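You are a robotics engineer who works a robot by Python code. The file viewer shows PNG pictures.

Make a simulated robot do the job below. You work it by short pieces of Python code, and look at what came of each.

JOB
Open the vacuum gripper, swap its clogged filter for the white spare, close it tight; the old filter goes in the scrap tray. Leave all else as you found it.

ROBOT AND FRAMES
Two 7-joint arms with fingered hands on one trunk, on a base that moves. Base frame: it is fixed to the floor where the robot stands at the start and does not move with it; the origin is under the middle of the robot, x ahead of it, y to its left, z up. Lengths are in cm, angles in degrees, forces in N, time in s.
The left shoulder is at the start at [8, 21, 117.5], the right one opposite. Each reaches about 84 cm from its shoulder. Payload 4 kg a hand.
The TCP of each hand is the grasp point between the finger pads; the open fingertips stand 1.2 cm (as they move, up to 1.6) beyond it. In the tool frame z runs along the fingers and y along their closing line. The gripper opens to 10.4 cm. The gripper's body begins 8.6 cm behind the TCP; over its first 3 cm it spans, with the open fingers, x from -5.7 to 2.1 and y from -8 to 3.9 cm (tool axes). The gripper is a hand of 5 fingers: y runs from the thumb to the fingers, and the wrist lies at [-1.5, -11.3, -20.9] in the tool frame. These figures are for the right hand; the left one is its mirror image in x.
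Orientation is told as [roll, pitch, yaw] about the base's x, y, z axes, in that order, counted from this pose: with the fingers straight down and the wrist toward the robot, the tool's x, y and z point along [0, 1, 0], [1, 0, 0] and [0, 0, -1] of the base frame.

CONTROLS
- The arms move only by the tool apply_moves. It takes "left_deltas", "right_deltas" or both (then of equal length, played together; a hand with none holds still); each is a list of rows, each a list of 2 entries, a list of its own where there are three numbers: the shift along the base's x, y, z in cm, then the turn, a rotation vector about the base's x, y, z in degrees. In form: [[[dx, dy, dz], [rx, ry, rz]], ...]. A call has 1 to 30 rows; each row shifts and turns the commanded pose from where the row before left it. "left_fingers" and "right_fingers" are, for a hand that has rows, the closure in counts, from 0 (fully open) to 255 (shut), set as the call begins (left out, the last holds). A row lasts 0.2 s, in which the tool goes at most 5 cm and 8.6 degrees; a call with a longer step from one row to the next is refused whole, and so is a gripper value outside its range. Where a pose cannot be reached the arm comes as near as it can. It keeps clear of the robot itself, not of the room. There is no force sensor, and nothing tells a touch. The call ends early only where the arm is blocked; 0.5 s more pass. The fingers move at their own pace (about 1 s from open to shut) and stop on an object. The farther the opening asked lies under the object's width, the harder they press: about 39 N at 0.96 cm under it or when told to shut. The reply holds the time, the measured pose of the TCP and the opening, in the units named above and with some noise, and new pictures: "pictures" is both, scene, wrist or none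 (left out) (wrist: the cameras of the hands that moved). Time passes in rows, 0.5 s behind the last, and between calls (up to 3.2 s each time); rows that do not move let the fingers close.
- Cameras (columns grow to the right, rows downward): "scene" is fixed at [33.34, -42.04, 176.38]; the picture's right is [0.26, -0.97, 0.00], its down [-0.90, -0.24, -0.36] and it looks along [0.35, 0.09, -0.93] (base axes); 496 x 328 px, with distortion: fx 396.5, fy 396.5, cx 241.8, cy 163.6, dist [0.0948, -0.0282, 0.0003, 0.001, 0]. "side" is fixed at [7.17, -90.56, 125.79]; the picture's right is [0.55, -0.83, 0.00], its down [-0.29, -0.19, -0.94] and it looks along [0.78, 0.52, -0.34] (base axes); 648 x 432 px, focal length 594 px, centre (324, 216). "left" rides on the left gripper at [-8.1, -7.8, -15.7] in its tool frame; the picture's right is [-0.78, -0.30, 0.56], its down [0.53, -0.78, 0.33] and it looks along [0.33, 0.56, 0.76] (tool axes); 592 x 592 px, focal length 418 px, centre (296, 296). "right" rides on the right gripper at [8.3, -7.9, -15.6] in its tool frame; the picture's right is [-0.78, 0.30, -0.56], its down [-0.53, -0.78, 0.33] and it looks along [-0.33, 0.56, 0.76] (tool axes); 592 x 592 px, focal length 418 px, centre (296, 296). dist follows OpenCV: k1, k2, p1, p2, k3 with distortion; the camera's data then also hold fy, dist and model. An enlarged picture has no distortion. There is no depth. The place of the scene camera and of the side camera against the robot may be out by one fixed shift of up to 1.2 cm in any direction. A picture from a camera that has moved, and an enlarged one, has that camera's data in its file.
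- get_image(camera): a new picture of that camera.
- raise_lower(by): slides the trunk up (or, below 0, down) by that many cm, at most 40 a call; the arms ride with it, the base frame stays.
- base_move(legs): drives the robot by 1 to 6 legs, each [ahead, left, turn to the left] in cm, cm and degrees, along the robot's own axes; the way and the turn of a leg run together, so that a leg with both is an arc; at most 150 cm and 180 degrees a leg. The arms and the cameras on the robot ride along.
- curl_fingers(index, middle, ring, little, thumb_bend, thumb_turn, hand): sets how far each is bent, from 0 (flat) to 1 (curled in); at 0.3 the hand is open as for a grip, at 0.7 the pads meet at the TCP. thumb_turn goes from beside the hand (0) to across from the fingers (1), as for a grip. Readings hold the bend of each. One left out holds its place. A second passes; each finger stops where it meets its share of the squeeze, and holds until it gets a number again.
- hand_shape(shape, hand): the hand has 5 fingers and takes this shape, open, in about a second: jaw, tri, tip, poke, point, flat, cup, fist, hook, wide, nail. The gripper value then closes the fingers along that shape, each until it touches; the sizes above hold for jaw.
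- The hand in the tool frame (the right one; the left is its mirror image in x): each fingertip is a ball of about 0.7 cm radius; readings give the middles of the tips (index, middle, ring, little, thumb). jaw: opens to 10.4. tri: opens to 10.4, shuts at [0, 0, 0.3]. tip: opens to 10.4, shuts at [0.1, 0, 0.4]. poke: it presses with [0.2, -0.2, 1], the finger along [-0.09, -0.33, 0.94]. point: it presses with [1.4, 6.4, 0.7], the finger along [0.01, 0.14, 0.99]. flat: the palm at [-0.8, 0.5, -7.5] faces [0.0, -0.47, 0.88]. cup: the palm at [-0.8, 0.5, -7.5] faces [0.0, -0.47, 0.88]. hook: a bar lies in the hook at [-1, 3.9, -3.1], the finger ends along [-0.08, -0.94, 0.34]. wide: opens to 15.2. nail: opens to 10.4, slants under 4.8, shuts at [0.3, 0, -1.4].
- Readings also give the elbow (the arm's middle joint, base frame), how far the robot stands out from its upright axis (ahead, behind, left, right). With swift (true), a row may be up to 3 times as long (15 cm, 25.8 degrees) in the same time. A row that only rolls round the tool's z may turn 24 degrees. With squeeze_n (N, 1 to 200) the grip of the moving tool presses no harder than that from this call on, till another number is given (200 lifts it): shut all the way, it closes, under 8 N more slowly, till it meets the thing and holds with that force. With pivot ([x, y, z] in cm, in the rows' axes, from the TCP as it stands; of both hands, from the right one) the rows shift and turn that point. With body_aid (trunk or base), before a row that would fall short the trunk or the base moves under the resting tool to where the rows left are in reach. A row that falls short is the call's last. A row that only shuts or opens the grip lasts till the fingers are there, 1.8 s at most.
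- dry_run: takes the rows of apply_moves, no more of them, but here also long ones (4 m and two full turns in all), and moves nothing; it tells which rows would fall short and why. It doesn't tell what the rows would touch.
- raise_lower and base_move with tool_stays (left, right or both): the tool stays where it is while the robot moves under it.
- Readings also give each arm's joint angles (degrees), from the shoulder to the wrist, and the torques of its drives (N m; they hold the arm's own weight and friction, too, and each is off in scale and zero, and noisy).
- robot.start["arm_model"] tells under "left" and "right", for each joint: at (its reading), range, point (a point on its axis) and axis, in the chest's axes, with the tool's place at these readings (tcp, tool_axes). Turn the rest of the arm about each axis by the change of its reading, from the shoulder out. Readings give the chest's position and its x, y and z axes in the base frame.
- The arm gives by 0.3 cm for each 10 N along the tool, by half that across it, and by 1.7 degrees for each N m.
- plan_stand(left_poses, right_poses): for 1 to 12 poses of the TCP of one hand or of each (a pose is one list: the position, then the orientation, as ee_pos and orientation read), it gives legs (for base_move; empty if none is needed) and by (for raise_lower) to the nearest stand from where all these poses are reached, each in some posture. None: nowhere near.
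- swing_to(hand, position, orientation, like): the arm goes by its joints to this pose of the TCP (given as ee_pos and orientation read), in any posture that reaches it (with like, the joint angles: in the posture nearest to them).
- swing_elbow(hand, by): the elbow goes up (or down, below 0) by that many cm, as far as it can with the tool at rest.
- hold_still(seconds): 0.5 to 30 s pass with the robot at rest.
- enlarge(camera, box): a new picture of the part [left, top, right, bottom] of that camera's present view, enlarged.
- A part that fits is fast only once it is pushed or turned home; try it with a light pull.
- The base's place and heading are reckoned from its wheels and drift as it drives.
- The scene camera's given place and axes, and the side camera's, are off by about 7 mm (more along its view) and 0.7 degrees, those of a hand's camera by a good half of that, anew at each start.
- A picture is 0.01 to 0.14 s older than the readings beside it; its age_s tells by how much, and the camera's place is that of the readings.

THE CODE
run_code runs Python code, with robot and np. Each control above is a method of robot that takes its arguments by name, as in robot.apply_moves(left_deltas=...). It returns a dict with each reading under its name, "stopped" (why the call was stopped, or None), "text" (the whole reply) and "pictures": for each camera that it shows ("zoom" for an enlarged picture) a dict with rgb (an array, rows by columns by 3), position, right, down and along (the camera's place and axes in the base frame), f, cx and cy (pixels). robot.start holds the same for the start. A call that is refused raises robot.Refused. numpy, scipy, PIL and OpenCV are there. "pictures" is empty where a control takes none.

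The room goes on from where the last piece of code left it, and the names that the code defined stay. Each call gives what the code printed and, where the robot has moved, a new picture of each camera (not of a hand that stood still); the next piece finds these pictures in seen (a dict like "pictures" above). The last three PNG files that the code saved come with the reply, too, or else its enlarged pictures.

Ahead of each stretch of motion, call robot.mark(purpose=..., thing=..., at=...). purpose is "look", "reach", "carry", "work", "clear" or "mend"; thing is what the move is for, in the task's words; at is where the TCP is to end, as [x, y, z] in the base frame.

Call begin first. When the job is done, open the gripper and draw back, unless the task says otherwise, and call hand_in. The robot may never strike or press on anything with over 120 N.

Request:
begin()

```text
The code runs in /workdir/runs/start0.
t: 0.0
left_ee_pos: [50.36, -0.41, 106.79]
left_orientation: [0.1, 0.1, 0.0]
left_grip_width: 10.36
left_shape: jaw
left_bend: [0.3, 0.3, 0.3, 0.3, 0.3, 0.97]
left_fingertips: [[-0.61, 5.81, 0.28], [1.05, 5.94, 0.36], [2.77, 6.04, -0.02], [4.28, 5.71, -1.94], [0.03, -5.91, 0.22]]
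left_joint angles: [-41.3, 59.4, 11.4, 94.3, -32.1, -115.3, 8.7]
left_joint torques: [-0.54, 19.2, -1.46, 2.49, -0.25, 0.75, 0.19]
left_elbow: [26.46, 4.19, 100.69]
right_ee_pos: [40.54, -46.4, 102.77]
right_orientation: [0.1, 0.2, 0.0]
right_grip_width: 10.38
right_shape: jaw
right_bend: [0.3, 0.3, 0.3, 0.3, 0.3, 0.97]
right_fingertips: [[0.62, 5.82, 0.31], [-1.11, 5.93, 0.42], [-2.78, 5.86, 0.05], [-4.25, 5.73, -1.94], [-0.02, -5.9, 0.2]]
right_joint angles: [64.6, 50.5, -16.1, 102.5, 45.8, -115.4, -17.5]
right_joint torques: [-0.54, 10.76, 1.79, 2.96, 0.3, 0.75, -0.05]
right_elbow: [17.08, -40.97, 96.87]
trunk travel left (down, up): [-55.0, 29.0]
robot x, y, heading: [-0.3, 0.27, -0.1]
stands out: [57.9, 27.0, 29.9, 52.6]
chest position: [0.28, -0.22, 117.4]
chest axes: [[1.0, 0.0, -0.0023], [0.0, 1.0, 0.0017], [0.0023, -0.0017, 1.0]]
at 0 s; pictures: scene, right, left, side
```

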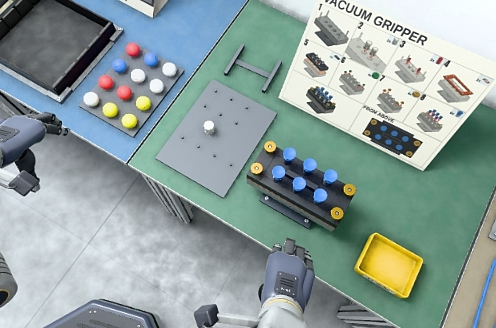

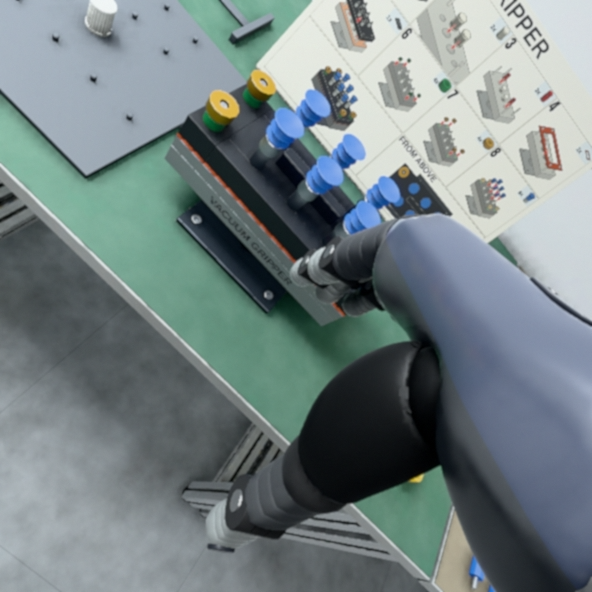

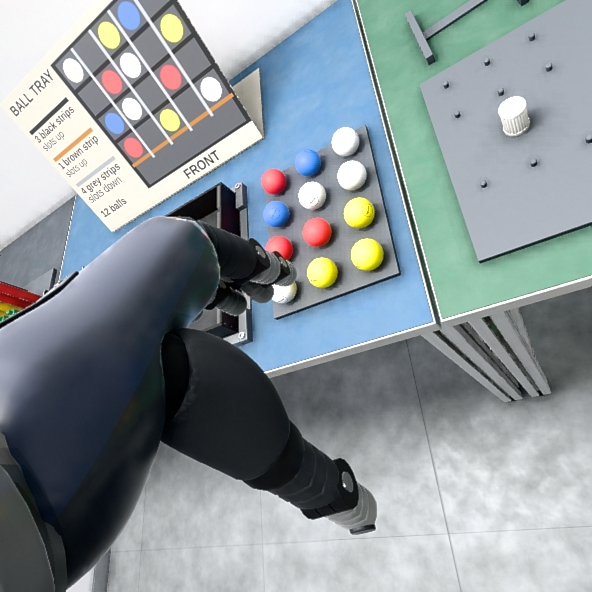

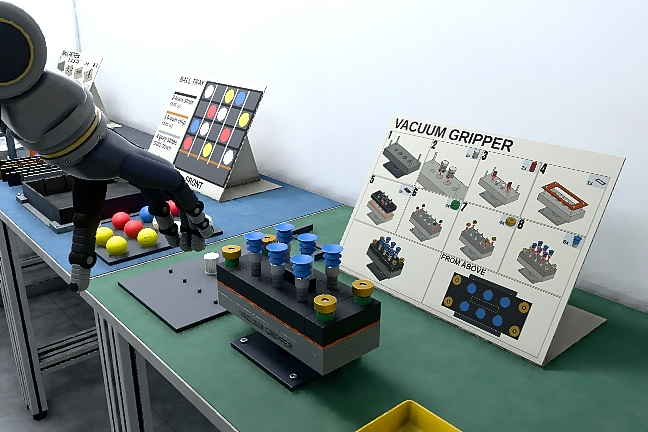

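```python
from PIL import Image
def save(p,name):
    Image.fromarray(np.asarray(p['rgb']).astype('uint8')).save(name)
def z(cam,box,name):
    r=robot.enlarge(camera=cam,box=box)
    p=r['pictures']['zoom']
    save(p,name)
    return p
p1=z('side',[340,110,640,370],'a.png')
p2=z('side',[200,200,400,400],'b.png')
p3=z('scene',[270,0,496,180],'c.png')
print(p1['rgb'].shape, {k:v for k,v in p1.items() if k!='rgb'})
print(robot.start.keys())
print(robot.start['arm_model'])
```

```text
(432, 648, 3) {'position': array([  7.17, -90.56, 125.79]), 'right': array([ 0.5515, -0.8341,  0.    ]), 'down': array([-0.2867, -0.1895, -0.9391]), 'along': array([ 0.7833,  0.5179, -0.3437]), 'f': 986.0, 'cx': 109.7, 'cy': 176.1, 'age_s': 0.044}
dict_keys(['stopped', 'text', 't', 'left_ee_pos', 'left_orientation', 'left_grip_width', 'left_shape', 'left_bend', 'left_fingertips', 'left_joint angles', 'left_joint torques', 'left_elbow', 'right_ee_pos', 'right_orientation', 'right_grip_width', 'right_shape', 'right_bend', 'right_fingertips', 'right_joint angles', 'right_joint torques', 'right_elbow', 'trunk travel left (down, up)', 'robot x, y, heading', 'stands out', 'chest position', 'chest axes', 'pictures', 'arm_model'])
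{'left': {'at': [-41.29, 59.42, 11.44, 94.34, -32.08, -115.32, 8.72], 'range': [[-107.0, 107.0], [-66.0, 124.0], [-147.0, 147.0], [2.0, 147.0], [-164.0, 164.0], [-115.0, 115.0], [-172.0, 172.0]], 'point': [[7.71, 21.21, 6.99], [7.73, 21.2, -0.01], [13.56, 16.08, -4.56], [26.16, 4.48, -16.89], [29.14, 4.35, -7.55], [38.39, 1.6, 10.43], [42.62, 1.58, 4.86]], 'axis': [[-0.0023, 0.0017, 1.0], [-0.6599, -0.7513, -0.0003], [-0.648, 0.569, 0.5063], [-0.5714, -0.8027, 0.1708], [-0.4531, 0.135, -0.8812], [-0.1207, -0.9887, -0.0894], [-0.6046, 0.0018, 0.7965]], 'slides': [False, False, False, False, False, False, False], 'tcp': [49.81, 0.05, -10.45], 'tool_axes': [[0.0, 1.0, -0.0023], [1.0, 0.0, 0.0035], [0.0035, -0.0023, -1.0]]}, 'right': {'at': [64.57, 50.55, -16.14, 102.51, 45.84, -115.39, -17.46], 'range': [[-107.0, 107.0], [-66.0, 124.0], [-147.0, 147.0], [2.0, 147.0], [-164.0, 164.0], [-115.0, 115.0], [-172.0, 172.0]], 'point': [[7.71, -20.79, 7.06], [7.73, -20.8, 0.06], [10.73, -27.09, -5.64], [16.7, -40.89, -20.43], [19.93, -41.93, -11.23], [28.64, -47.42, 6.38], [32.87, -47.43, 0.81]], 'axis': [[0.0023, -0.0017, -1.0], [-0.9031, -0.4295, -0.0014], [0.3331, -0.6984, -0.6335], [-0.7922, -0.5717, 0.2137], [0.4271, -0.2691, 0.8632], [-0.2391, -0.9543, -0.1792], [0.6047, -0.0019, -0.7965]], 'slides': [False, False, False, False, False, False, False], 'tcp': [40.06, -45.97, -14.5], 'tool_axes': [[0.0001, 1.0, -0.0023], [1.0, -0.0001, 0.0036], [0.0036, -0.0023, -1.0]]}}
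at 0 s; pictures: a.png, b.png, c.png
```

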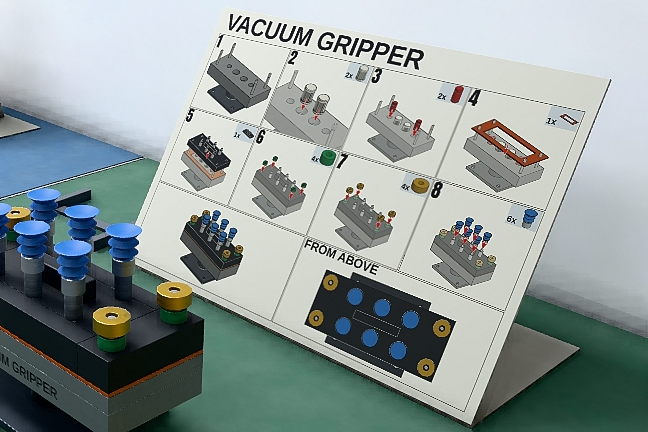

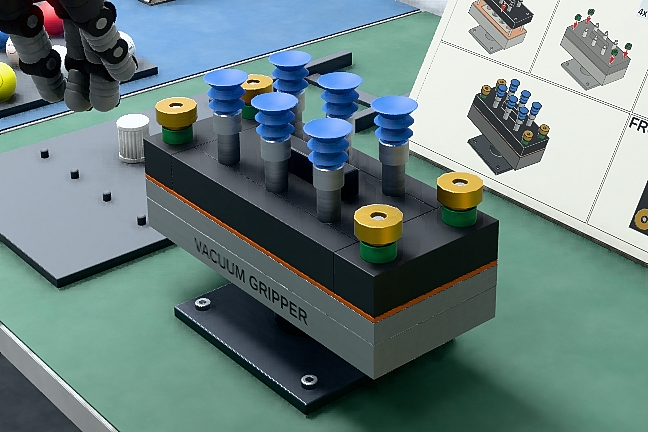

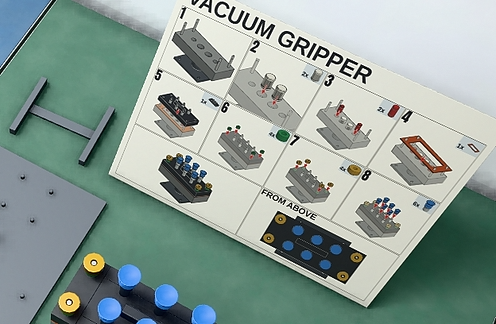

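```python
p1=z('side',[380,125,490,200],'a.png')
p2=z('side',[480,145,620,240],'b.png')
p3=z('side',[360,175,490,265],'c.png')
```

```text
at 0 s; pictures: a.png, b.png, c.png
```

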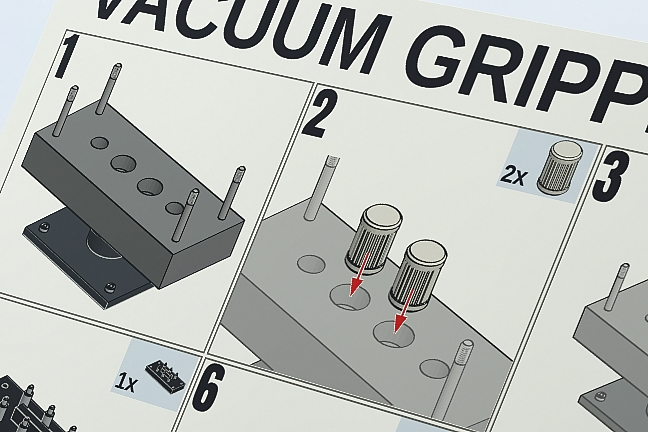

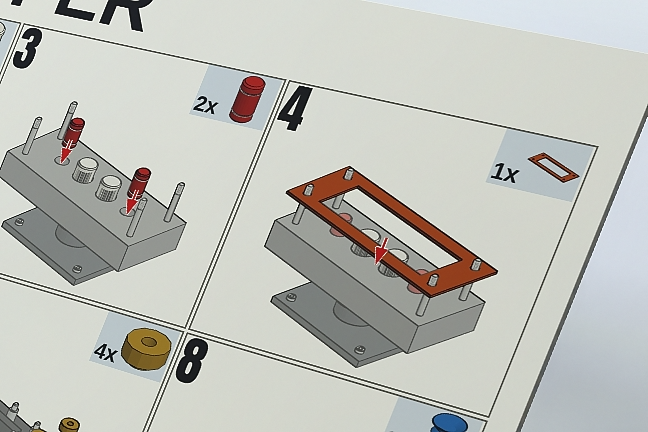

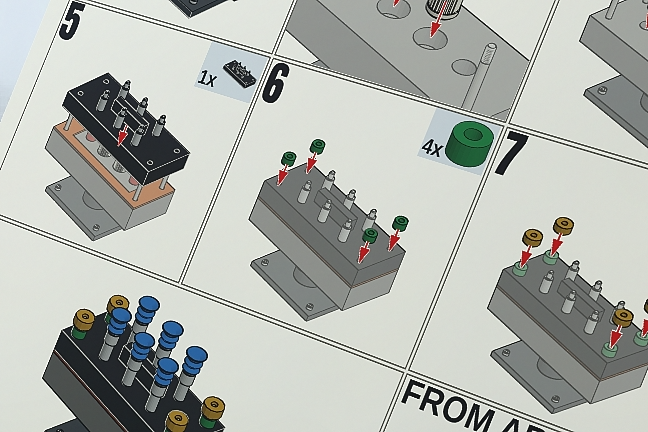

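```python
p1=z('side',[430,200,590,340],'a.png')
p2=z('scene',[230,125,380,240],'b.png')
p3=z('scene',[150,35,300,205],'c.png')
```

```text
at 0 s; pictures: a.png, b.png, c.png
```

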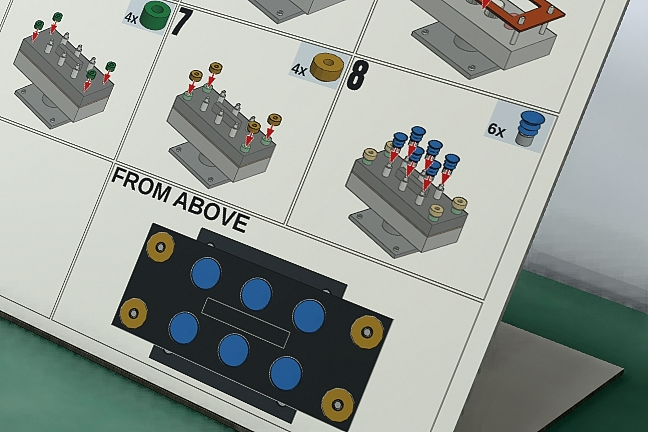

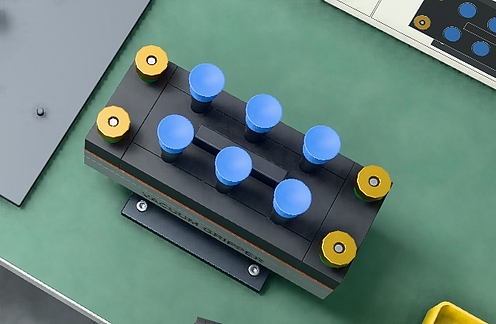

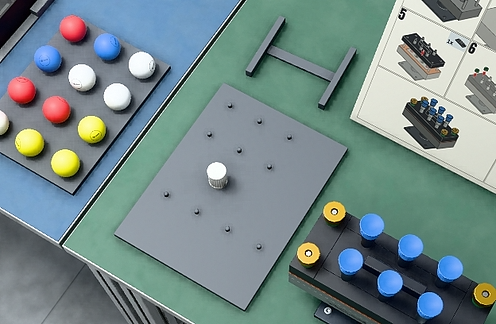

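```python
import cv2
def ray(p,u,v):
    if p.get('dist') is not None:
        K=np.array([[p['f'],0,p['cx']],[0,p.get('fy',p['f']),p['cy']],[0,0,1.]])
        x,y=cv2.undistortPoints(np.array([[[u,v]]],float),K,np.array(p['dist'],float))[0,0]
    else:
        x=(u-p['cx'])/p['f']; y=(v-p['cy'])/p['f']
    d=np.array(p['along'])+x*np.array(p['right'])+y*np.array(p['down'])
    return np.array(p['position'],float), d/np.linalg.norm(d)
def onz(p,u,v,zz):
    o,d=ray(p,u,v); return o+d*(zz-o[2])/d[2]
def tri(*obs):
    A=np.zeros((3,3));b=np.zeros(3);R=[]
    for p,u,v in obs:
        o,d=ray(p,u,v);M=np.eye(3)-np.outer(d,d);A+=M;b+=M@o;R.append((o,M))
    X=np.linalg.solve(A,b)
    return X,[round(float(np.linalg.norm(M@(X-o))),2) for o,M in R]
def proj(p,X):
    X=np.array(X,float)-np.array(p['position'])
    zc=X@np.array(p['along'])
    return np.stack([p['cx']+p['f']*(X@np.array(p['right']))/zc, p['cy']+p['f']*(X@np.array(p['down']))/zc],-1)
np.set_printoptions(precision=2,suppress=True,linewidth=150)
S1=z('scene',[240,135,365,218],'a.png')
D1=z('side',[210,215,390,335],'b.png')
R1=z('right',[150,50,410,310],'c.png')
for p in (S1,D1,R1): print(p['rgb'].shape,{k:v for k,v in p.items() if k!='rgb'})
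print({k:v for k,v in robot.start['pictures']['scene'].items() if k!='rgb'})
```

```text
(324, 496, 3) {'position': array([ 33.34, -42.04, 176.38]), 'right': array([ 0.26, -0.97,  0.  ]), 'down': array([-0.9 , -0.24, -0.36]), 'along': array([ 0.35,  0.09, -0.93]), 'f': 1551.4, 'cx': 12.9, 'cy': 111.7, 'age_s': 0.039}
(432, 648, 3) {'position': array([  7.17, -90.56, 125.79]), 'right': array([ 0.55, -0.83,  0.  ]), 'down': array([-0.29, -0.19, -0.94]), 'along': array([ 0.78,  0.52, -0.34]), 'f': 2136.4, 'cx': 410.4, 'cy': 3.6, 'age_s': 0.044}
(592, 592, 3) {'position': array([ 32.7 , -38.08, 118.19]), 'right': array([ 0.3 , -0.78,  0.56]), 'down': array([-0.78, -0.53, -0.33]), 'along': array([ 0.56, -0.33, -0.76]), 'f': 952.1, 'cx': 332.4, 'cy': 560.1, 'age_s': 0.055}
{'position': array([ 33.34, -42.04, 176.38]), 'right': array([ 0.26, -0.97,  0.  ]), 'down': array([-0.9 , -0.24, -0.36]), 'along': array([ 0.35,  0.09, -0.93]), 'f': 396.5, 'cx': 241.8, 'cy': 163.6, 'fy': 396.5, 'dist': array([ 0.09, -0.03,  0.  ,  0.  ,  0.  ]), 'model': 'radial', 'age_s': 0.039}
at 0 s; pictures: a.png, b.png, c.png
```

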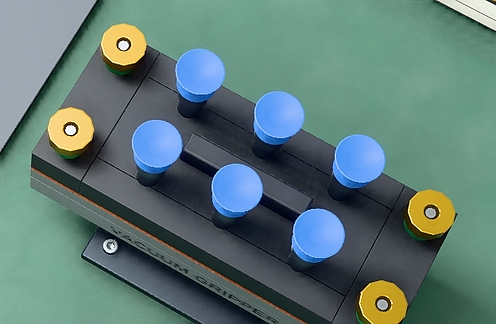

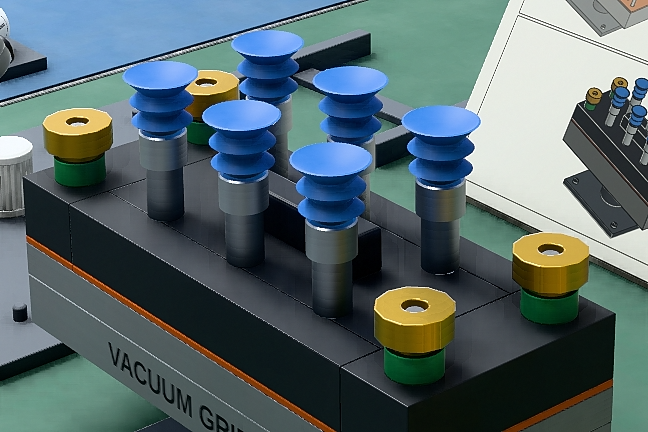

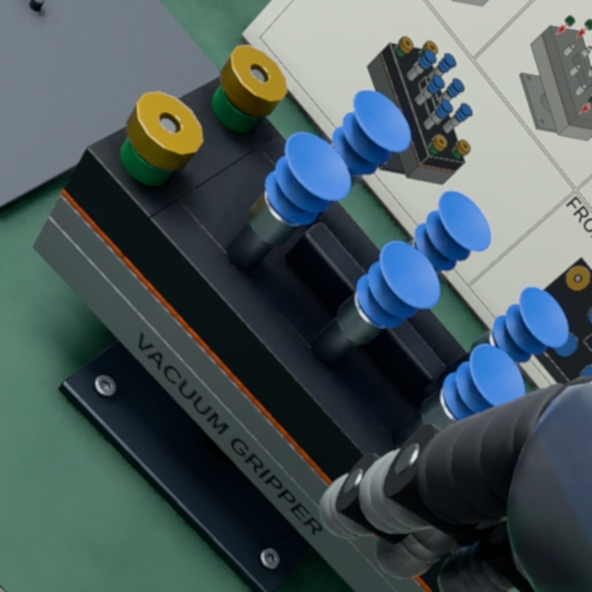

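```python
pts={'nLn':((71,130),(77,120),(169,122)),'nLf':((123,45),(205,80),(259,72)),'nRn':((383,303),(415,304),None),'nRf':((431,212),(550,249),None),
'c1':((157,144),(160,75),(317,165)),'c2':((237,188),(241,115),(409,274)),'c3':((318,235),(331,159),(497,373)),
'c4':((200,72),(268,43),(381,120)),'c5':((279,115),(350,80),(464,220)),'c6':((360,159),(441,121),(543,317)),
'covLn':((32,153),(23,175),(88,148)),'gasLn':((31,168),(27,238),(63,190)),'basLn':((30,187),(30,318),(35,245))}
for k,(a,b,c) in pts.items():
    obs=[(S1,*a),(D1,*b)]
    print(k,'S+D',*tri(*obs),end=' | ')
    if c: print('all',*tri(*obs,(R1,*c)),'| S+R',*tri(obs[0],(R1,*c)),'| D+R',*tri(obs[1],(R1,*c)))
    else: print()
S2=z('scene',[150,70,290,205],'a.png')
D2=z('side',[110,235,260,335],'b.png')
L2=z('left',[392,0,592,270],'c.png')
```

```text
nLn S+D [ 64.27 -37.13  92.71] [0.0, 0.0] | all [ 64.43 -36.8   92.42] [0.31, 0.19, 0.39] | S+R [ 64.45 -36.75  92.23] [0.34, 0.34] | D+R [ 64.85 -36.44  92.16] [0.19, 0.19]
nLf S+D [ 70.23 -38.76  92.74] [0.01, 0.01] | all [ 70.42 -38.45  92.52] [0.3, 0.15, 0.37] | S+R [ 70.34 -38.41  92.51] [0.33, 0.33] | D+R [ 70.96 -38.1   92.24] [0.11, 0.11]
nRn S+D [ 59.01 -56.36  92.58] [0.09, 0.09] | 
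nRf S+D [ 64.92 -58.04  92.57] [0.09, 0.09] | 
c1 S+D [ 63.52 -42.11  95.97] [0.02, 0.02] | all [ 63.67 -41.88  95.78] [0.23, 0.12, 0.27] | S+R [ 63.65 -41.86  95.71] [0.24, 0.24] | D+R [ 64.   -41.66  95.62] [0.1, 0.1]
c2 S+D [ 62.2  -46.91  95.95] [0.04, 0.04] | all [ 62.29 -46.8   95.8 ] [0.12, 0.12, 0.15] | S+R [ 62.31 -46.8   95.66] [0.12, 0.12] | D+R [ 62.43 -46.71  95.73] [0.1, 0.1]
c3 S+D [ 60.8  -51.75  95.93] [0.11, 0.11] | all [ 60.88 -51.68  95.87] [0.14, 0.13, 0.1] | S+R [ 60.73 -51.59  95.98] [0.09, 0.09] | D+R [ 61.08 -51.65  95.8 ] [0.05, 0.05]
c4 S+D [ 68.35 -43.46  95.97] [0.04, 0.04] | all [ 68.53 -43.24  95.82] [0.24, 0.12, 0.28] | S+R [ 68.41 -43.19  95.88] [0.25, 0.25] | D+R [ 68.96 -43.02  95.64] [0.05, 0.05]
c5 S+D [ 66.99 -48.27  95.96] [0.05, 0.05] | all [ 67.12 -48.13  95.86] [0.16, 0.1, 0.18] | S+R [ 67.03 -48.09  95.9 ] [0.16, 0.16] | D+R [ 67.4  -48.02  95.75] [0.04, 0.04]
c6 S+D [ 65.64 -53.11  95.93] [0.07, 0.07] | all [ 65.71 -53.05  95.87] [0.09, 0.1, 0.08] | S+R [ 65.63 -53.    95.9 ] [0.07, 0.07] | D+R [ 65.87 -53.03  95.82] [0.05, 0.05]
covLn S+D [ 63.17 -35.12  90.26] [0.01, 0.01] | all [ 63.27 -34.81  89.95] [0.29, 0.21, 0.39] | S+R [ 63.41 -34.75  89.55] [0.31, 0.31] | D+R [ 63.55 -34.5   89.74] [0.24, 0.24]
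gasLn S+D [ 63.19 -35.08  87.47] [0.01, 0.01] | all [ 63.3  -34.76  87.17] [0.3, 0.19, 0.4] | S+R [ 63.39 -34.71  86.85] [0.33, 0.33] | D+R [ 63.63 -34.42  86.91] [0.22, 0.22]
basLn S+D [ 63.13 -35.04  83.88] [0.04, 0.04] | all [ 63.2  -34.77  83.57] [0.28, 0.18, 0.37] | S+R [ 63.47 -34.71  82.91] [0.28, 0.28] | D+R [ 63.34 -34.53  83.41] [0.24, 0.24]
at 0 s; pictures: a.png, b.png, c.png
```

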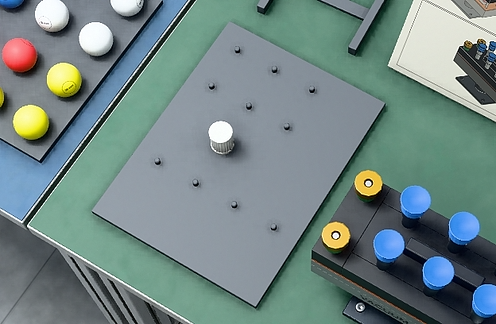

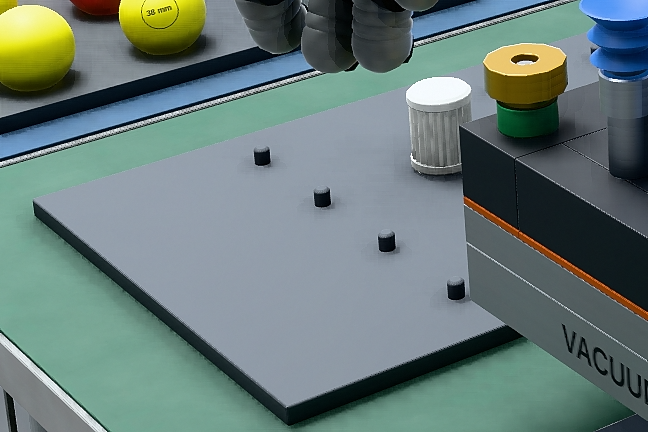

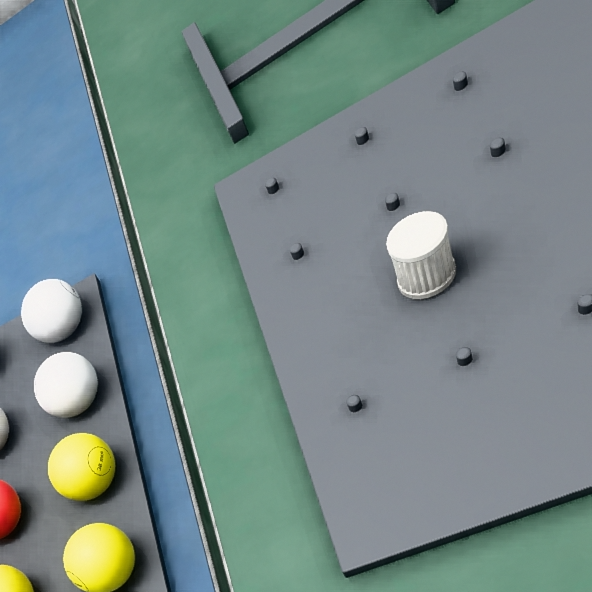

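```python
pts={'p1':((157,160),(262,149),(353,399)),'p2':((195,182),(322,190),(464,352)),'p3':((234,204),(386,234),(586,299)),'p4':((273,226),(456,281),None),
'filt':((220,131),(438,91),(417,235)),'matLn':((92,211),(33,202),(343,572)),'matRn':((256,305),(287,407),None)}
for k,(a,b,c) in pts.items():
    obs=[(S2,*a),(D2,*b)]
    print(k,'S+D',*tri(*obs),end=' | ')
    if c: print('all',*tri(*obs,(L2,*c)),'| S+L',*tri(obs[0],(L2,*c)),'| D+L',*tri(obs[1],(L2,*c)))
    else: print()
for a,c in [((238,48),(271,181)),((275,68),(362,131)),((312,89),(460,76)),((212,86),(296,247)),((249,105),(392,197)),((287,126),(498,143))]:
    print(*tri((S2,*a),(L2,*c)))
S3=z('scene',[205,35,305,101],'a.png')
S4=z('scene',[330,220,460,310],'b.png')
D3=z('side',[240,205,360,285],'c.png')
```

```text
p1 S+D [ 72.1  -15.11  80.65] [0.12, 0.12] | all [ 71.78 -15.37  80.81] [0.35, 0.06, 0.32] | S+L [ 71.88 -15.38  80.68] [0.33, 0.33] | D+L [ 71.49 -15.52  80.88] [0.09, 0.09]
p2 S+D [ 70.7  -19.96  80.66] [0.08, 0.08] | all [ 70.38 -20.22  80.85] [0.32, 0.03, 0.3] | S+L [ 70.37 -20.23  80.9 ] [0.31, 0.31] | D+L [ 70.14 -20.36  80.9 ] [0.09, 0.09]
p3 S+D [ 69.33 -24.82  80.67] [0.08, 0.08] | all [ 69.04 -25.04  80.87] [0.29, 0.05, 0.25] | S+L [ 69.01 -25.04  80.99] [0.27, 0.27] | D+L [ 68.84 -25.16  80.9 ] [0.06, 0.06]
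p4 S+D [ 68.03 -29.6   80.62] [0.04, 0.04] | 
filt S+D [ 76.1  -21.36  83.3 ] [0.12, 0.12] | all [ 75.76 -21.62  83.46] [0.36, 0.05, 0.35] | S+L [ 75.85 -21.65  83.33] [0.35, 0.35] | D+L [ 75.44 -21.76  83.51] [0.11, 0.11]
matLn S+D [64.71 -9.97 79.9 ] [0.17, 0.17] | all [ 64.37 -10.28  80.1 ] [0.42, 0.08, 0.37] | S+L [ 64.46 -10.28  79.97] [0.39, 0.39] | D+L [ 64.05 -10.45  80.18] [0.1, 0.1]
matRn S+D [ 59.21 -30.14  79.91] [0.14, 0.14] | 
[ 88.27 -19.8   80.14] [0.24, 0.24]
[ 86.73 -24.68  80.29] [0.25, 0.25]
[ 85.14 -29.46  80.51] [0.18, 0.18]
[ 82.65 -18.35  80.29] [0.19, 0.19]
[ 81.24 -23.17  80.49] [0.25, 0.25]
[ 79.79 -28.    80.57] [0.24, 0.24]
at 0 s; pictures: a.png, b.png, c.png
```

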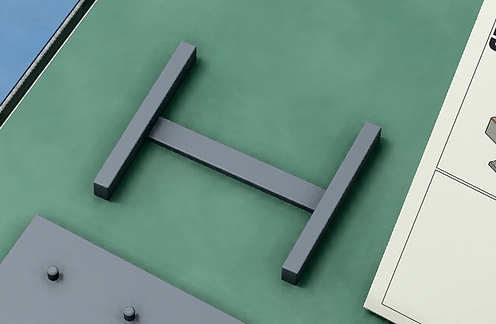

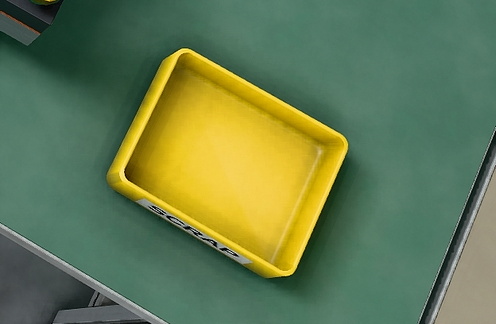

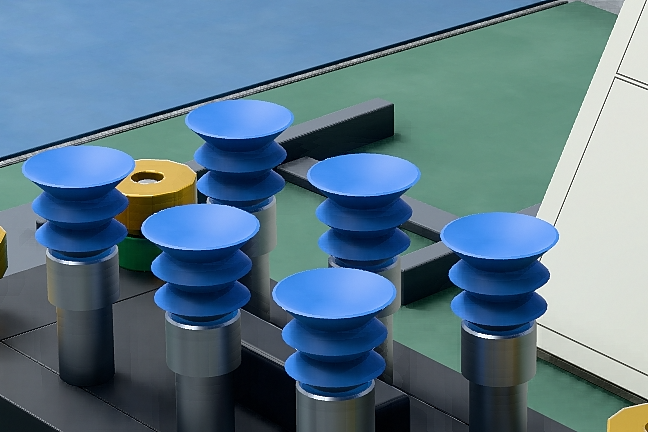

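```python
H1=z('side',[0,90,300,300],'a.png')
N1=z('side',[295,270,403,342],'b.png')
H2=z('scene',[185,225,345,328],'c.png')
for p in (H1,N1): print({k:v for k,v in p.items() if k!='rgb'})
```

```text
{'position': array([  7.17, -90.56, 125.79]), 'right': array([ 0.55, -0.83,  0.  ]), 'down': array([-0.29, -0.19, -0.94]), 'along': array([ 0.78,  0.52, -0.34]), 'f': 1220.8, 'cx': 666.5, 'cy': 259.2, 'age_s': 0.044}
{'position': array([  7.17, -90.56, 125.79]), 'right': array([ 0.55, -0.83,  0.  ]), 'down': array([-0.29, -0.19, -0.94]), 'along': array([ 0.78,  0.52, -0.34]), 'f': 3560.7, 'cx': 174.0, 'cy': -324.0, 'age_s': 0.044}
at 0 s; pictures: a.png, b.png, c.png
```

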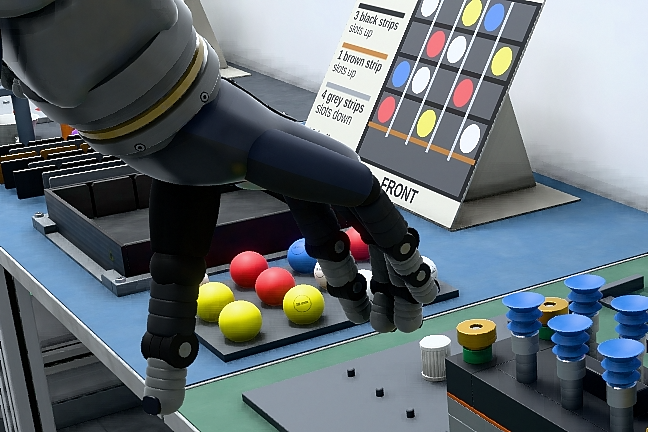

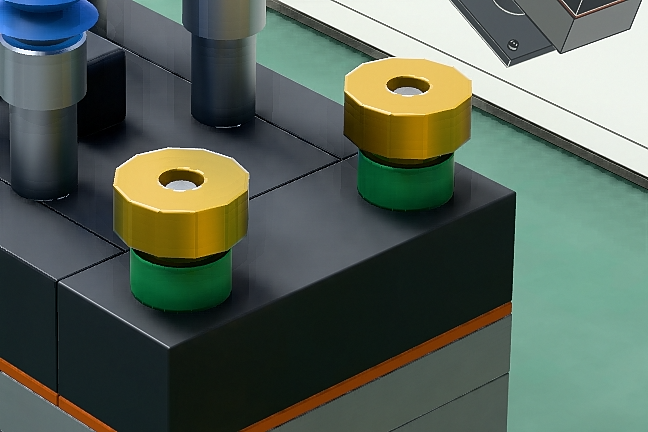

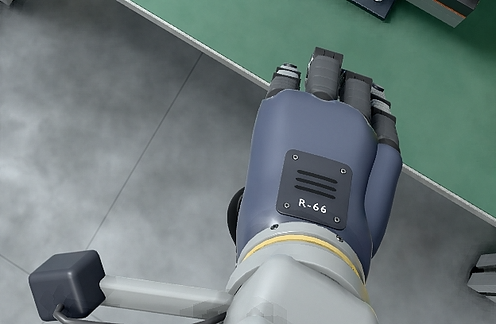

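```python
from scipy.spatial.transform import Rotation as Rot
R0=np.array([[0,1,0],[1,0,0],[0,0,-1.]]).T
def Rtool(o): return Rot.from_euler('xyz',o,degrees=True).as_matrix()@R0
st=robot.start
def pose(r,h): return np.array(r[h+'_ee_pos'],float),Rtool(r[h+'_orientation'])
P,R=pose(st,'right')
H1=robot.enlarge(camera='side',box=[50,130,240,300])['pictures']['zoom']
im=cv2.resize(np.ascontiguousarray(H1['rgb']).astype('uint8'),None,fx=2,fy=2,interpolation=cv2.INTER_CUBIC)
im=(255*(im/255.)**0.55).astype('uint8')
for y in range(-8,9,2):
    a=proj(H1,P+R@[0.3,y,2])*2;b=proj(H1,P+R@[0.3,y,-10])*2
    cv2.line(im,tuple(a.astype(int)),tuple(b.astype(int)),(255,255,0),1);cv2.putText(im,str(y),tuple(a.astype(int)),0,0.6,(255,0,0),2)
for zz in range(-10,3,2):
    a=proj(H1,P+R@[0.3,-8,zz])*2;b=proj(H1,P+R@[0.3,8,zz])*2
    cv2.line(im,tuple(a.astype(int)),tuple(b.astype(int)),(255,255,0),1);cv2.putText(im,str(zz),tuple(b.astype(int)),0,0.6,(255,0,0),2)
for t in st['right_fingertips']:
    a=proj(H1,P+R@t)*2; cv2.circle(im,tuple(a.astype(int)),int(2*0.7*H1['f']/58),(0,255,0),1)
Image.fromarray(im).save('a.png')
C=np.mean([[64.27,-37.13],[70.23,-38.76],[59.01,-56.36],[64.92,-58.04]],0)
ang=np.radians(-15.35);e1=np.array([np.cos(ang),np.sin(ang),0]);e2=np.array([-np.sin(ang),np.cos(ang),0]);ez=np.array([0,0,1.])
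C=np.array([*C,0])
def loc(X): X=np.array(X)-C; return np.array([X@e1,X@e2,X[2]])
sc=st['pictures']['scene']
print(C)
for n,(u,v),zz in [('edge',(130,166),79.2),('edge',(400,321),79.2),('boardL',(279,98),79.2),('boardR',(423,171),79.2),('tblR',(496,190),79.2),('base',(160,327),25),('base',(100,298),25)]:
    print(n,loc(onz(sc,u,v,zz)))
for u,v in [(94,183),(108,187),(183,42),(197,45),(281,268),(296,273),(368,122),(382,126)]: print('H',loc(onz(S3,u,v,80.7)))
for u,v in [(183,46),(350,141),(288,279),(108,178)]: print('tray',loc(onz(S4,u,v,82.5)))
for X in [(72.1,-15.11,80.65),(70.7,-19.96,80.66),(69.33,-24.82,80.67),(68.03,-29.6,80.62),(76.1,-21.36,83.3),(64.71,-9.97,79.9),(59.21,-30.14,79.91),(82.65,-18.35,80.3),(79.79,-28,80.5),(85.14,-29.46,80.5)]: print(loc(X))
```

```text
[ 64.61 -47.57   0.  ]
edge [-14.68  40.83  79.2 ]
edge [-13.81 -33.3   79.2 ]
boardL [22.89 17.11 79.2 ]
boardR [ 22.47 -24.89  79.2 ]
tblR [ 26.62 -41.74  79.2 ]
base [-48.22  20.32  25.  ]
base [-51.06  44.17  25.  ]
H [21.35 34.13 80.7 ]
H [21.53 33.3  80.7 ]
H [32.32 34.7  80.7 ]
H [32.55 33.89 80.7 ]
H [21.9 22.2 80.7]
H [22.04 21.32 80.7 ]
H [32.91 22.67 80.7 ]
H [33.08 21.84 80.7 ]
tray [  0.65 -20.32  82.5 ]
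tray [  0.43 -31.99  82.5 ]
tray [ -9.42 -31.78  82.5 ]
tray [ -9.52 -19.64  82.5 ]
[-1.37 33.29 80.65]
[-1.43 28.24 80.66]
[-1.47 23.19 80.67]
[-1.46 18.24 80.62]
[ 4.14 28.32 83.3 ]
[-9.86 36.29 79.9 ]
[-9.82 15.38 79.91]
[ 9.66 32.96 80.3 ]
[ 9.46 22.89 80.5 ]
[15.01 22.9  80.5 ]
at 0 s; pictures: a.png
```

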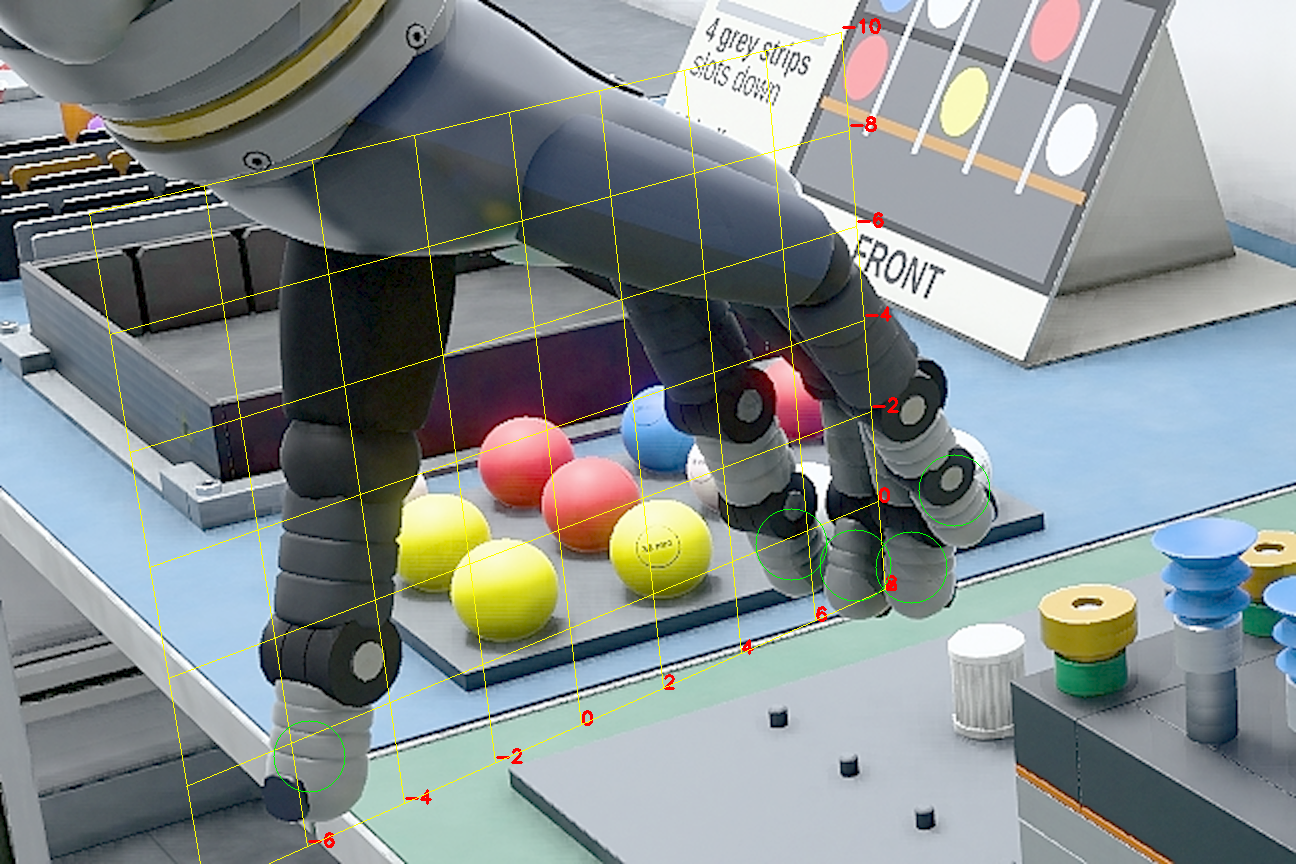

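```python
from scipy.optimize import least_squares
AM=st['arm_model']
def rv(v): return Rot.from_rotvec(v,degrees=True).as_matrix()
def fk(h,q):
    m=AM[h];Rm=np.eye(3);t=np.zeros(3);pts=[];axs=[]
    for i in range(7):
        a=np.array(m['axis'][i]);a=a/np.linalg.norm(a);p=np.array(m['point'][i])
        pts.append(Rm@p+t);axs.append(Rm@a)
        Ri=cv2.Rodrigues(a*np.radians(q[i]-m['at'][i]))[0]
        t=t+Rm@(p-Ri@p);Rm=Rm@Ri
    return Rm@np.array(m['tcp'])+t, Rm@np.array(m['tool_axes']).T, np.array(pts), np.array(axs)
def ik(h,P,R,q0,qn=None,w=0.002):
    rg=np.array(AM[h]['range']);mid=rg.mean(1);half=(rg[:,1]-rg[:,0])/2
    def f(q):
        p,Rr,_,_=fk(h,q)
        return np.r_[p-P,20*cv2.Rodrigues(Rr@R.T)[0].ravel(),0.15*((q-mid)/half)**3]
    s=least_squares(f,np.clip(q0,rg[:,0]+.1,rg[:,1]-.1),bounds=(rg[:,0],rg[:,1]),max_nfev=60)
    return s.x,np.linalg.norm(s.fun[:6]),np.min(np.minimum(s.x-rg[:,0],rg[:,1]-s.x))
import time
t0=time.time()
for dist in (48,55):
  for up in (8,18):
    out=[]
    for name,(a,b,zz) in {'Rn':(-3.1,-10,92),'Rf':(3.1,-10,92)}.items():
        for sg in (1,-1):
            q=np.array(AM['right']['at'])
            for yaw in (0,30,60):
                q,e,mg=ik('right',np.array([dist+a,b,zz-117.4-up]),Rtool([0,0,sg*yaw]),q)
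            out.append((name,sg*60,round(e,2),int(mg),int(q[3]),int(q[5])))
    q,e,mg=ik('right',np.array([dist+14,-8.5,81-117.4-up]),Rtool([20,0,0]),np.array(AM['right']['at']));out.append(('cov',round(e,2),int(mg),int(q[3])))
    q,e,mg=ik('left',np.array([dist+4,28,82.5-117.4-up]),Rtool([0,0,0]),np.array(AM['left']['at']));out.append(('spare',round(e,2),int(mg),int(q[3])))
    print(dist,up,out)
print(time.time()-t0)
print(Rtool([20,0,0])[:,2])
```

```text
48 8 [('Rn', 60, np.float64(0.0), 33, 100, -81), ('Rn', -60, np.float64(0.0), 26, 93, -88), ('Rf', 60, np.float64(0.0), 45, 86, -69), ('Rf', -60, np.float64(0.01), 14, 80, -100), ('cov', np.float64(0.0), 57, 59), ('spare', np.float64(0.0), 48, 87)]
48 18 [('Rn', 60, np.float64(0.0), 44, 89, -70), ('Rn', -60, np.float64(0.0), 10, 82, -71), ('Rf', 60, np.float64(0.0), 52, 75, -62), ('Rf', -60, np.float64(0.0), 26, 68, -88), ('cov', np.float64(0.0), 34, 36), ('spare', np.float64(0.0), 67, 70)]
55 8 [('Rn', 60, np.float64(0.0), 44, 84, -70), ('Rn', -60, np.float64(0.0), 25, 78, -89), ('Rf', 60, np.float64(0.0), 47, 67, -67), ('Rf', -60, np.float64(0.01), 20, 62, -94), ('cov', np.float64(0.0), 32, 34), ('spare', np.float64(0.0), 53, 71)]
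55 18 [('Rn', 60, np.float64(0.0), 51, 73, -63), ('Rn', -60, np.float64(0.01), 26, 66, -88), ('Rf', 60, np.float64(0.0), 53, 55, -61), ('Rf', -60, np.float64(0.0), 27, 49, -87), ('cov', np.float64(1.18), 0, 2), ('spare', np.float64(0.0), 51, 53)]
9.5890531539917
[ 0.    0.34 -0.94]
at 0 s; pictures: none, as the robot has not moved
```

```python
def W(a,b,zz): return C+a*e1+b*e2+zz*ez
tgt=W(-50,1.5,0)[:2]; x0,y0,h0=st['robot x, y, heading']
th=np.radians(-15.35-h0); d=Rot.from_euler('z',-h0,degrees=True).as_matrix()[:2,:2]@(tgt-[x0,y0])
M=np.array([[np.sin(th)/th,-(1-np.cos(th))/th],[(1-np.cos(th))/th,np.sin(th)/th]])
leg=np.linalg.solve(M,d);print(tgt,leg)
robot.mark(purpose='reach',thing='vacuum gripper',at=[float(v) for v in W(-9.5,-45,112.8)])
r=robot.raise_lower(by=10)
r=robot.base_move(legs=[[float(leg[0]),float(leg[1]),float(np.degrees(th))]])
print(r['text'])
```

```text
[ 16.79 -32.89] [ 21.45 -30.65]
t: 4.6
left_ee_pos: [65.84, -46.07, 116.89]
left_orientation: [0.2, 0.2, -14.8]
left_grip_width: 10.36
left_shape: jaw
left_bend: [0.3, 0.3, 0.3, 0.3, 0.3, 0.97]
left_fingertips: [[-0.61, 5.81, 0.28], [1.05, 5.94, 0.36], [2.77, 6.04, -0.02], [4.28, 5.71, -1.94], [0.03, -5.91, 0.22]]
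left_joint angles: [-41.2, 59.7, 11.3, 94.1, -32.1, -115.6, 8.7]
left_joint torques: [-0.22, 19.29, -1.39, 2.91, -0.27, 0.66, 0.13]
left_elbow: [44.17, -35.05, 110.61]
right_ee_pos: [44.78, -88.11, 112.57]
right_orientation: [0.2, 0.2, -14.8]
right_grip_width: 10.38
right_shape: jaw
right_bend: [0.3, 0.3, 0.3, 0.3, 0.3, 0.97]
right_fingertips: [[0.62, 5.82, 0.31], [-1.11, 5.93, 0.42], [-2.78, 5.86, 0.05], [-4.25, 5.73, -1.94], [-0.02, -5.9, 0.2]]
right_joint angles: [64.4, 50.8, -15.9, 102.4, 45.8, -115.7, -17.4]
right_joint torques: [-0.57, 11.04, 1.74, 3.21, 0.38, 0.59, -0.02]
right_elbow: [23.59, -76.89, 106.97]
trunk travel left (down, up): [-64.9, 19.1]
robot x, y, heading: [17.34, -32.86, -14.9]
stands out: [58.0, 27.0, 29.8, 52.7]
chest position: [17.73, -33.15, 127.34]
chest axes: [[0.9669, -0.2551, -0.0028], [0.2551, 0.9669, 0.0027], [0.002, -0.0033, 1.0]]
at 5 s; pictures: scene, right, left, side
```

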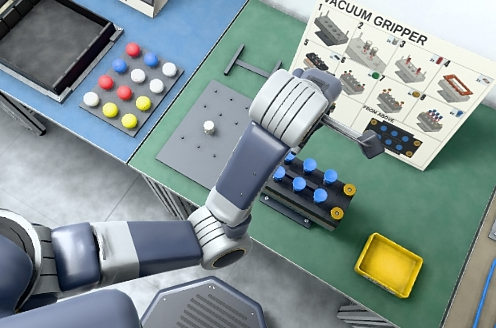

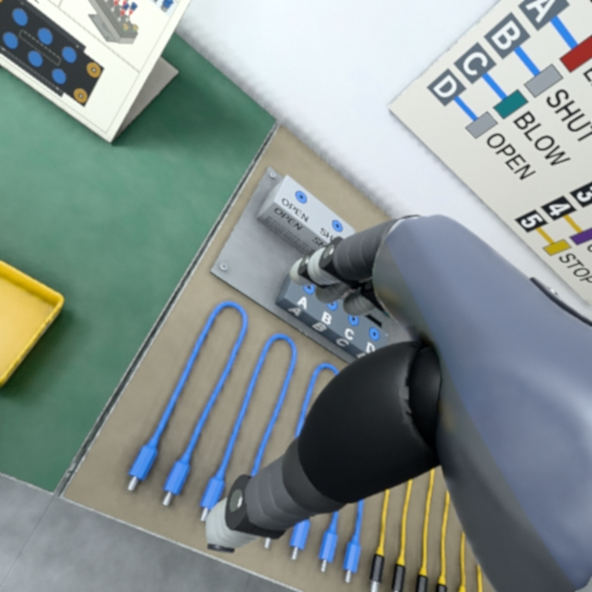

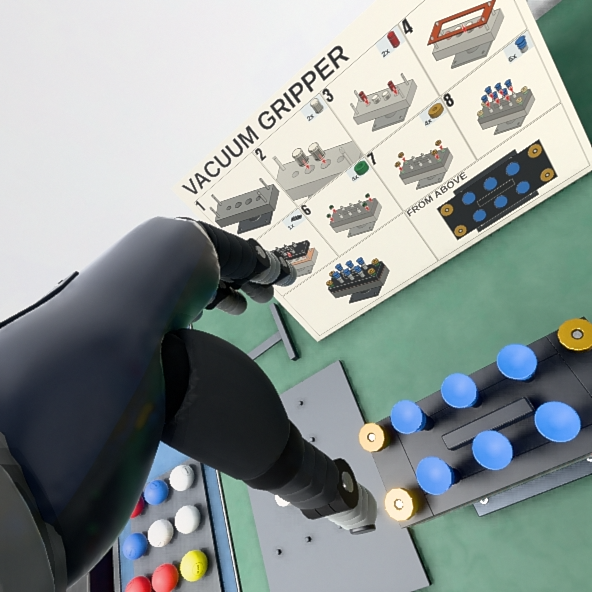

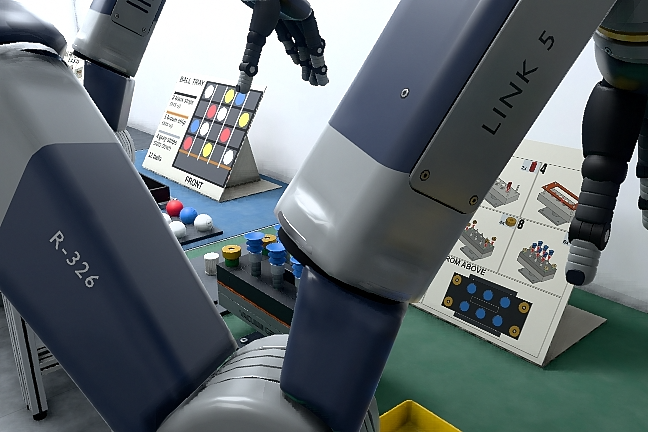

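```python
cur=r
LA=z('left',[345,400,475,530],'a.png')
LB=z('left',[462,305,592,435],'b.png')
LC=z('left',[432,370,592,530],'c.png')
print({k:v for k,v in LA.items() if k!='rgb'})
```

```text
{'position': array([ 56.42, -52.01, 132.53]), 'right': array([-0.49, -0.67, -0.56]), 'down': array([-0.62,  0.72, -0.33]), 'along': array([ 0.62,  0.18, -0.76]), 'f': 1904.3, 'cx': -223.1, 'cy': -473.6, 'age_s': 0.044}
at 5 s; pictures: a.png, b.png, c.png
```

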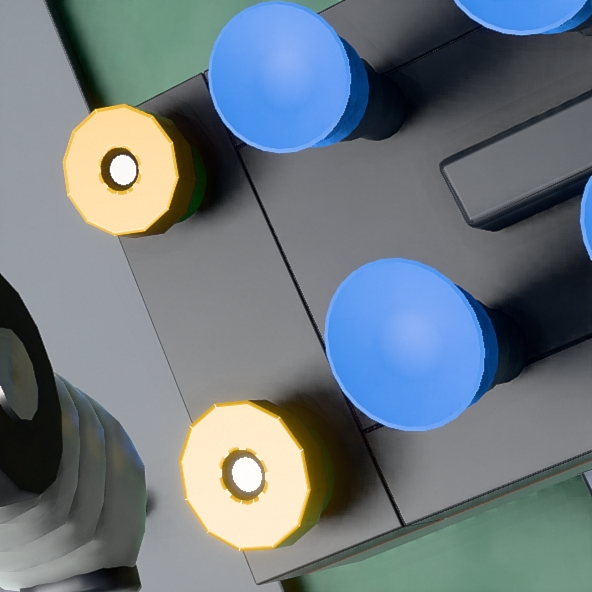

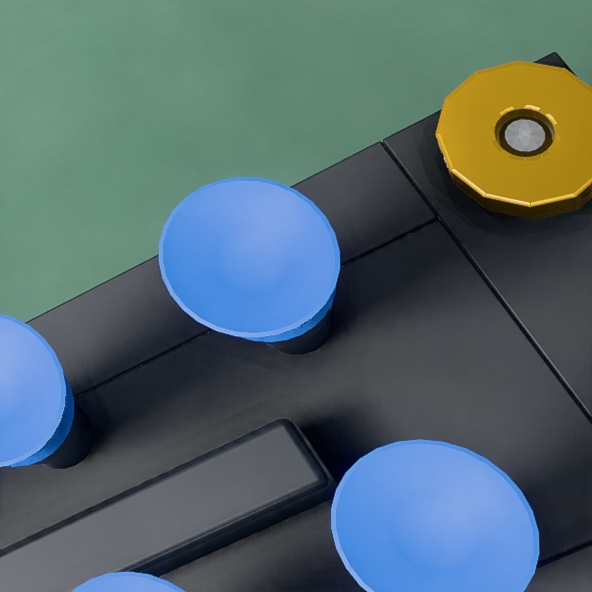

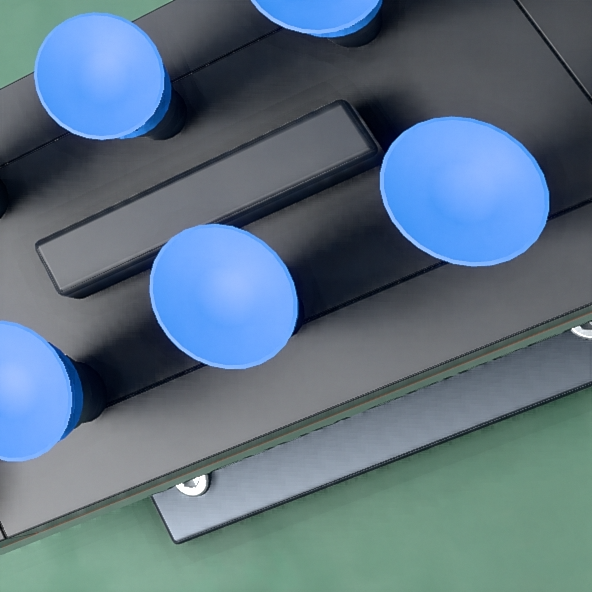

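```python
obs=[(LA,243,475,(-3.1,10,0)),(LA,120,170,(3.1,10,0)),(LB,524,131,(3.1,-10,0)),(LA,405,344,(-2.5,5,3.35)),(LA,280,76,(2.5,5,3.35)),(LB,249,257,(2.5,-5,3.35)),(LC,100,76,(2.5,0,3.35)),(LC,224,296,(-2.5,0,3.35)),(LC,464,191,(-2.5,-5,3.35))]
def fitpose(obs,x0=(64.6,-47.6,92.6,-15.35),fixz=None):
    def f(x):
        Rz=rv([0,0,x[3]]);o=[]
        for p,u,v,m in obs: o+=list(proj(p,np.array([x[0],x[1],x[2] if fixz is None else fixz])+Rz@np.array(m))-[u,v])
        return np.array(o)
    s=least_squares(f,x0);return s.x,s.fun
x,res=fitpose(obs);print(x,res)
for p,u,v,m in obs: print(m,loc(onz(p,u,v,92.6+m[2])))
```

```text
[ 64.05 -48.43  92.87 -14.95] [ 2.5  -0.38  0.34 -1.05  1.25  0.45 -0.3   0.65 -1.15  0.84 -0.64 -0.69 -1.34 -0.36 -0.77  0.35 -0.02  0.02]
(-3.1, 10, 0) [-3.45  9.16 92.6 ]
(3.1, 10, 0) [ 2.76  9.17 92.6 ]
(3.1, -10, 0) [  2.94 -10.97  92.6 ]
(-2.5, 5, 3.35) [-2.81  4.08 95.95]
(2.5, 5, 3.35) [ 2.22  4.09 95.95]
(2.5, -5, 3.35) [ 2.27 -5.95 95.95]
(2.5, 0, 3.35) [ 2.23 -0.94 95.95]
(-2.5, 0, 3.35) [-2.78 -0.97 95.95]
(-2.5, -5, 3.35) [-2.75 -5.99 95.95]
at 5 s; pictures: none, as the robot has not moved
```

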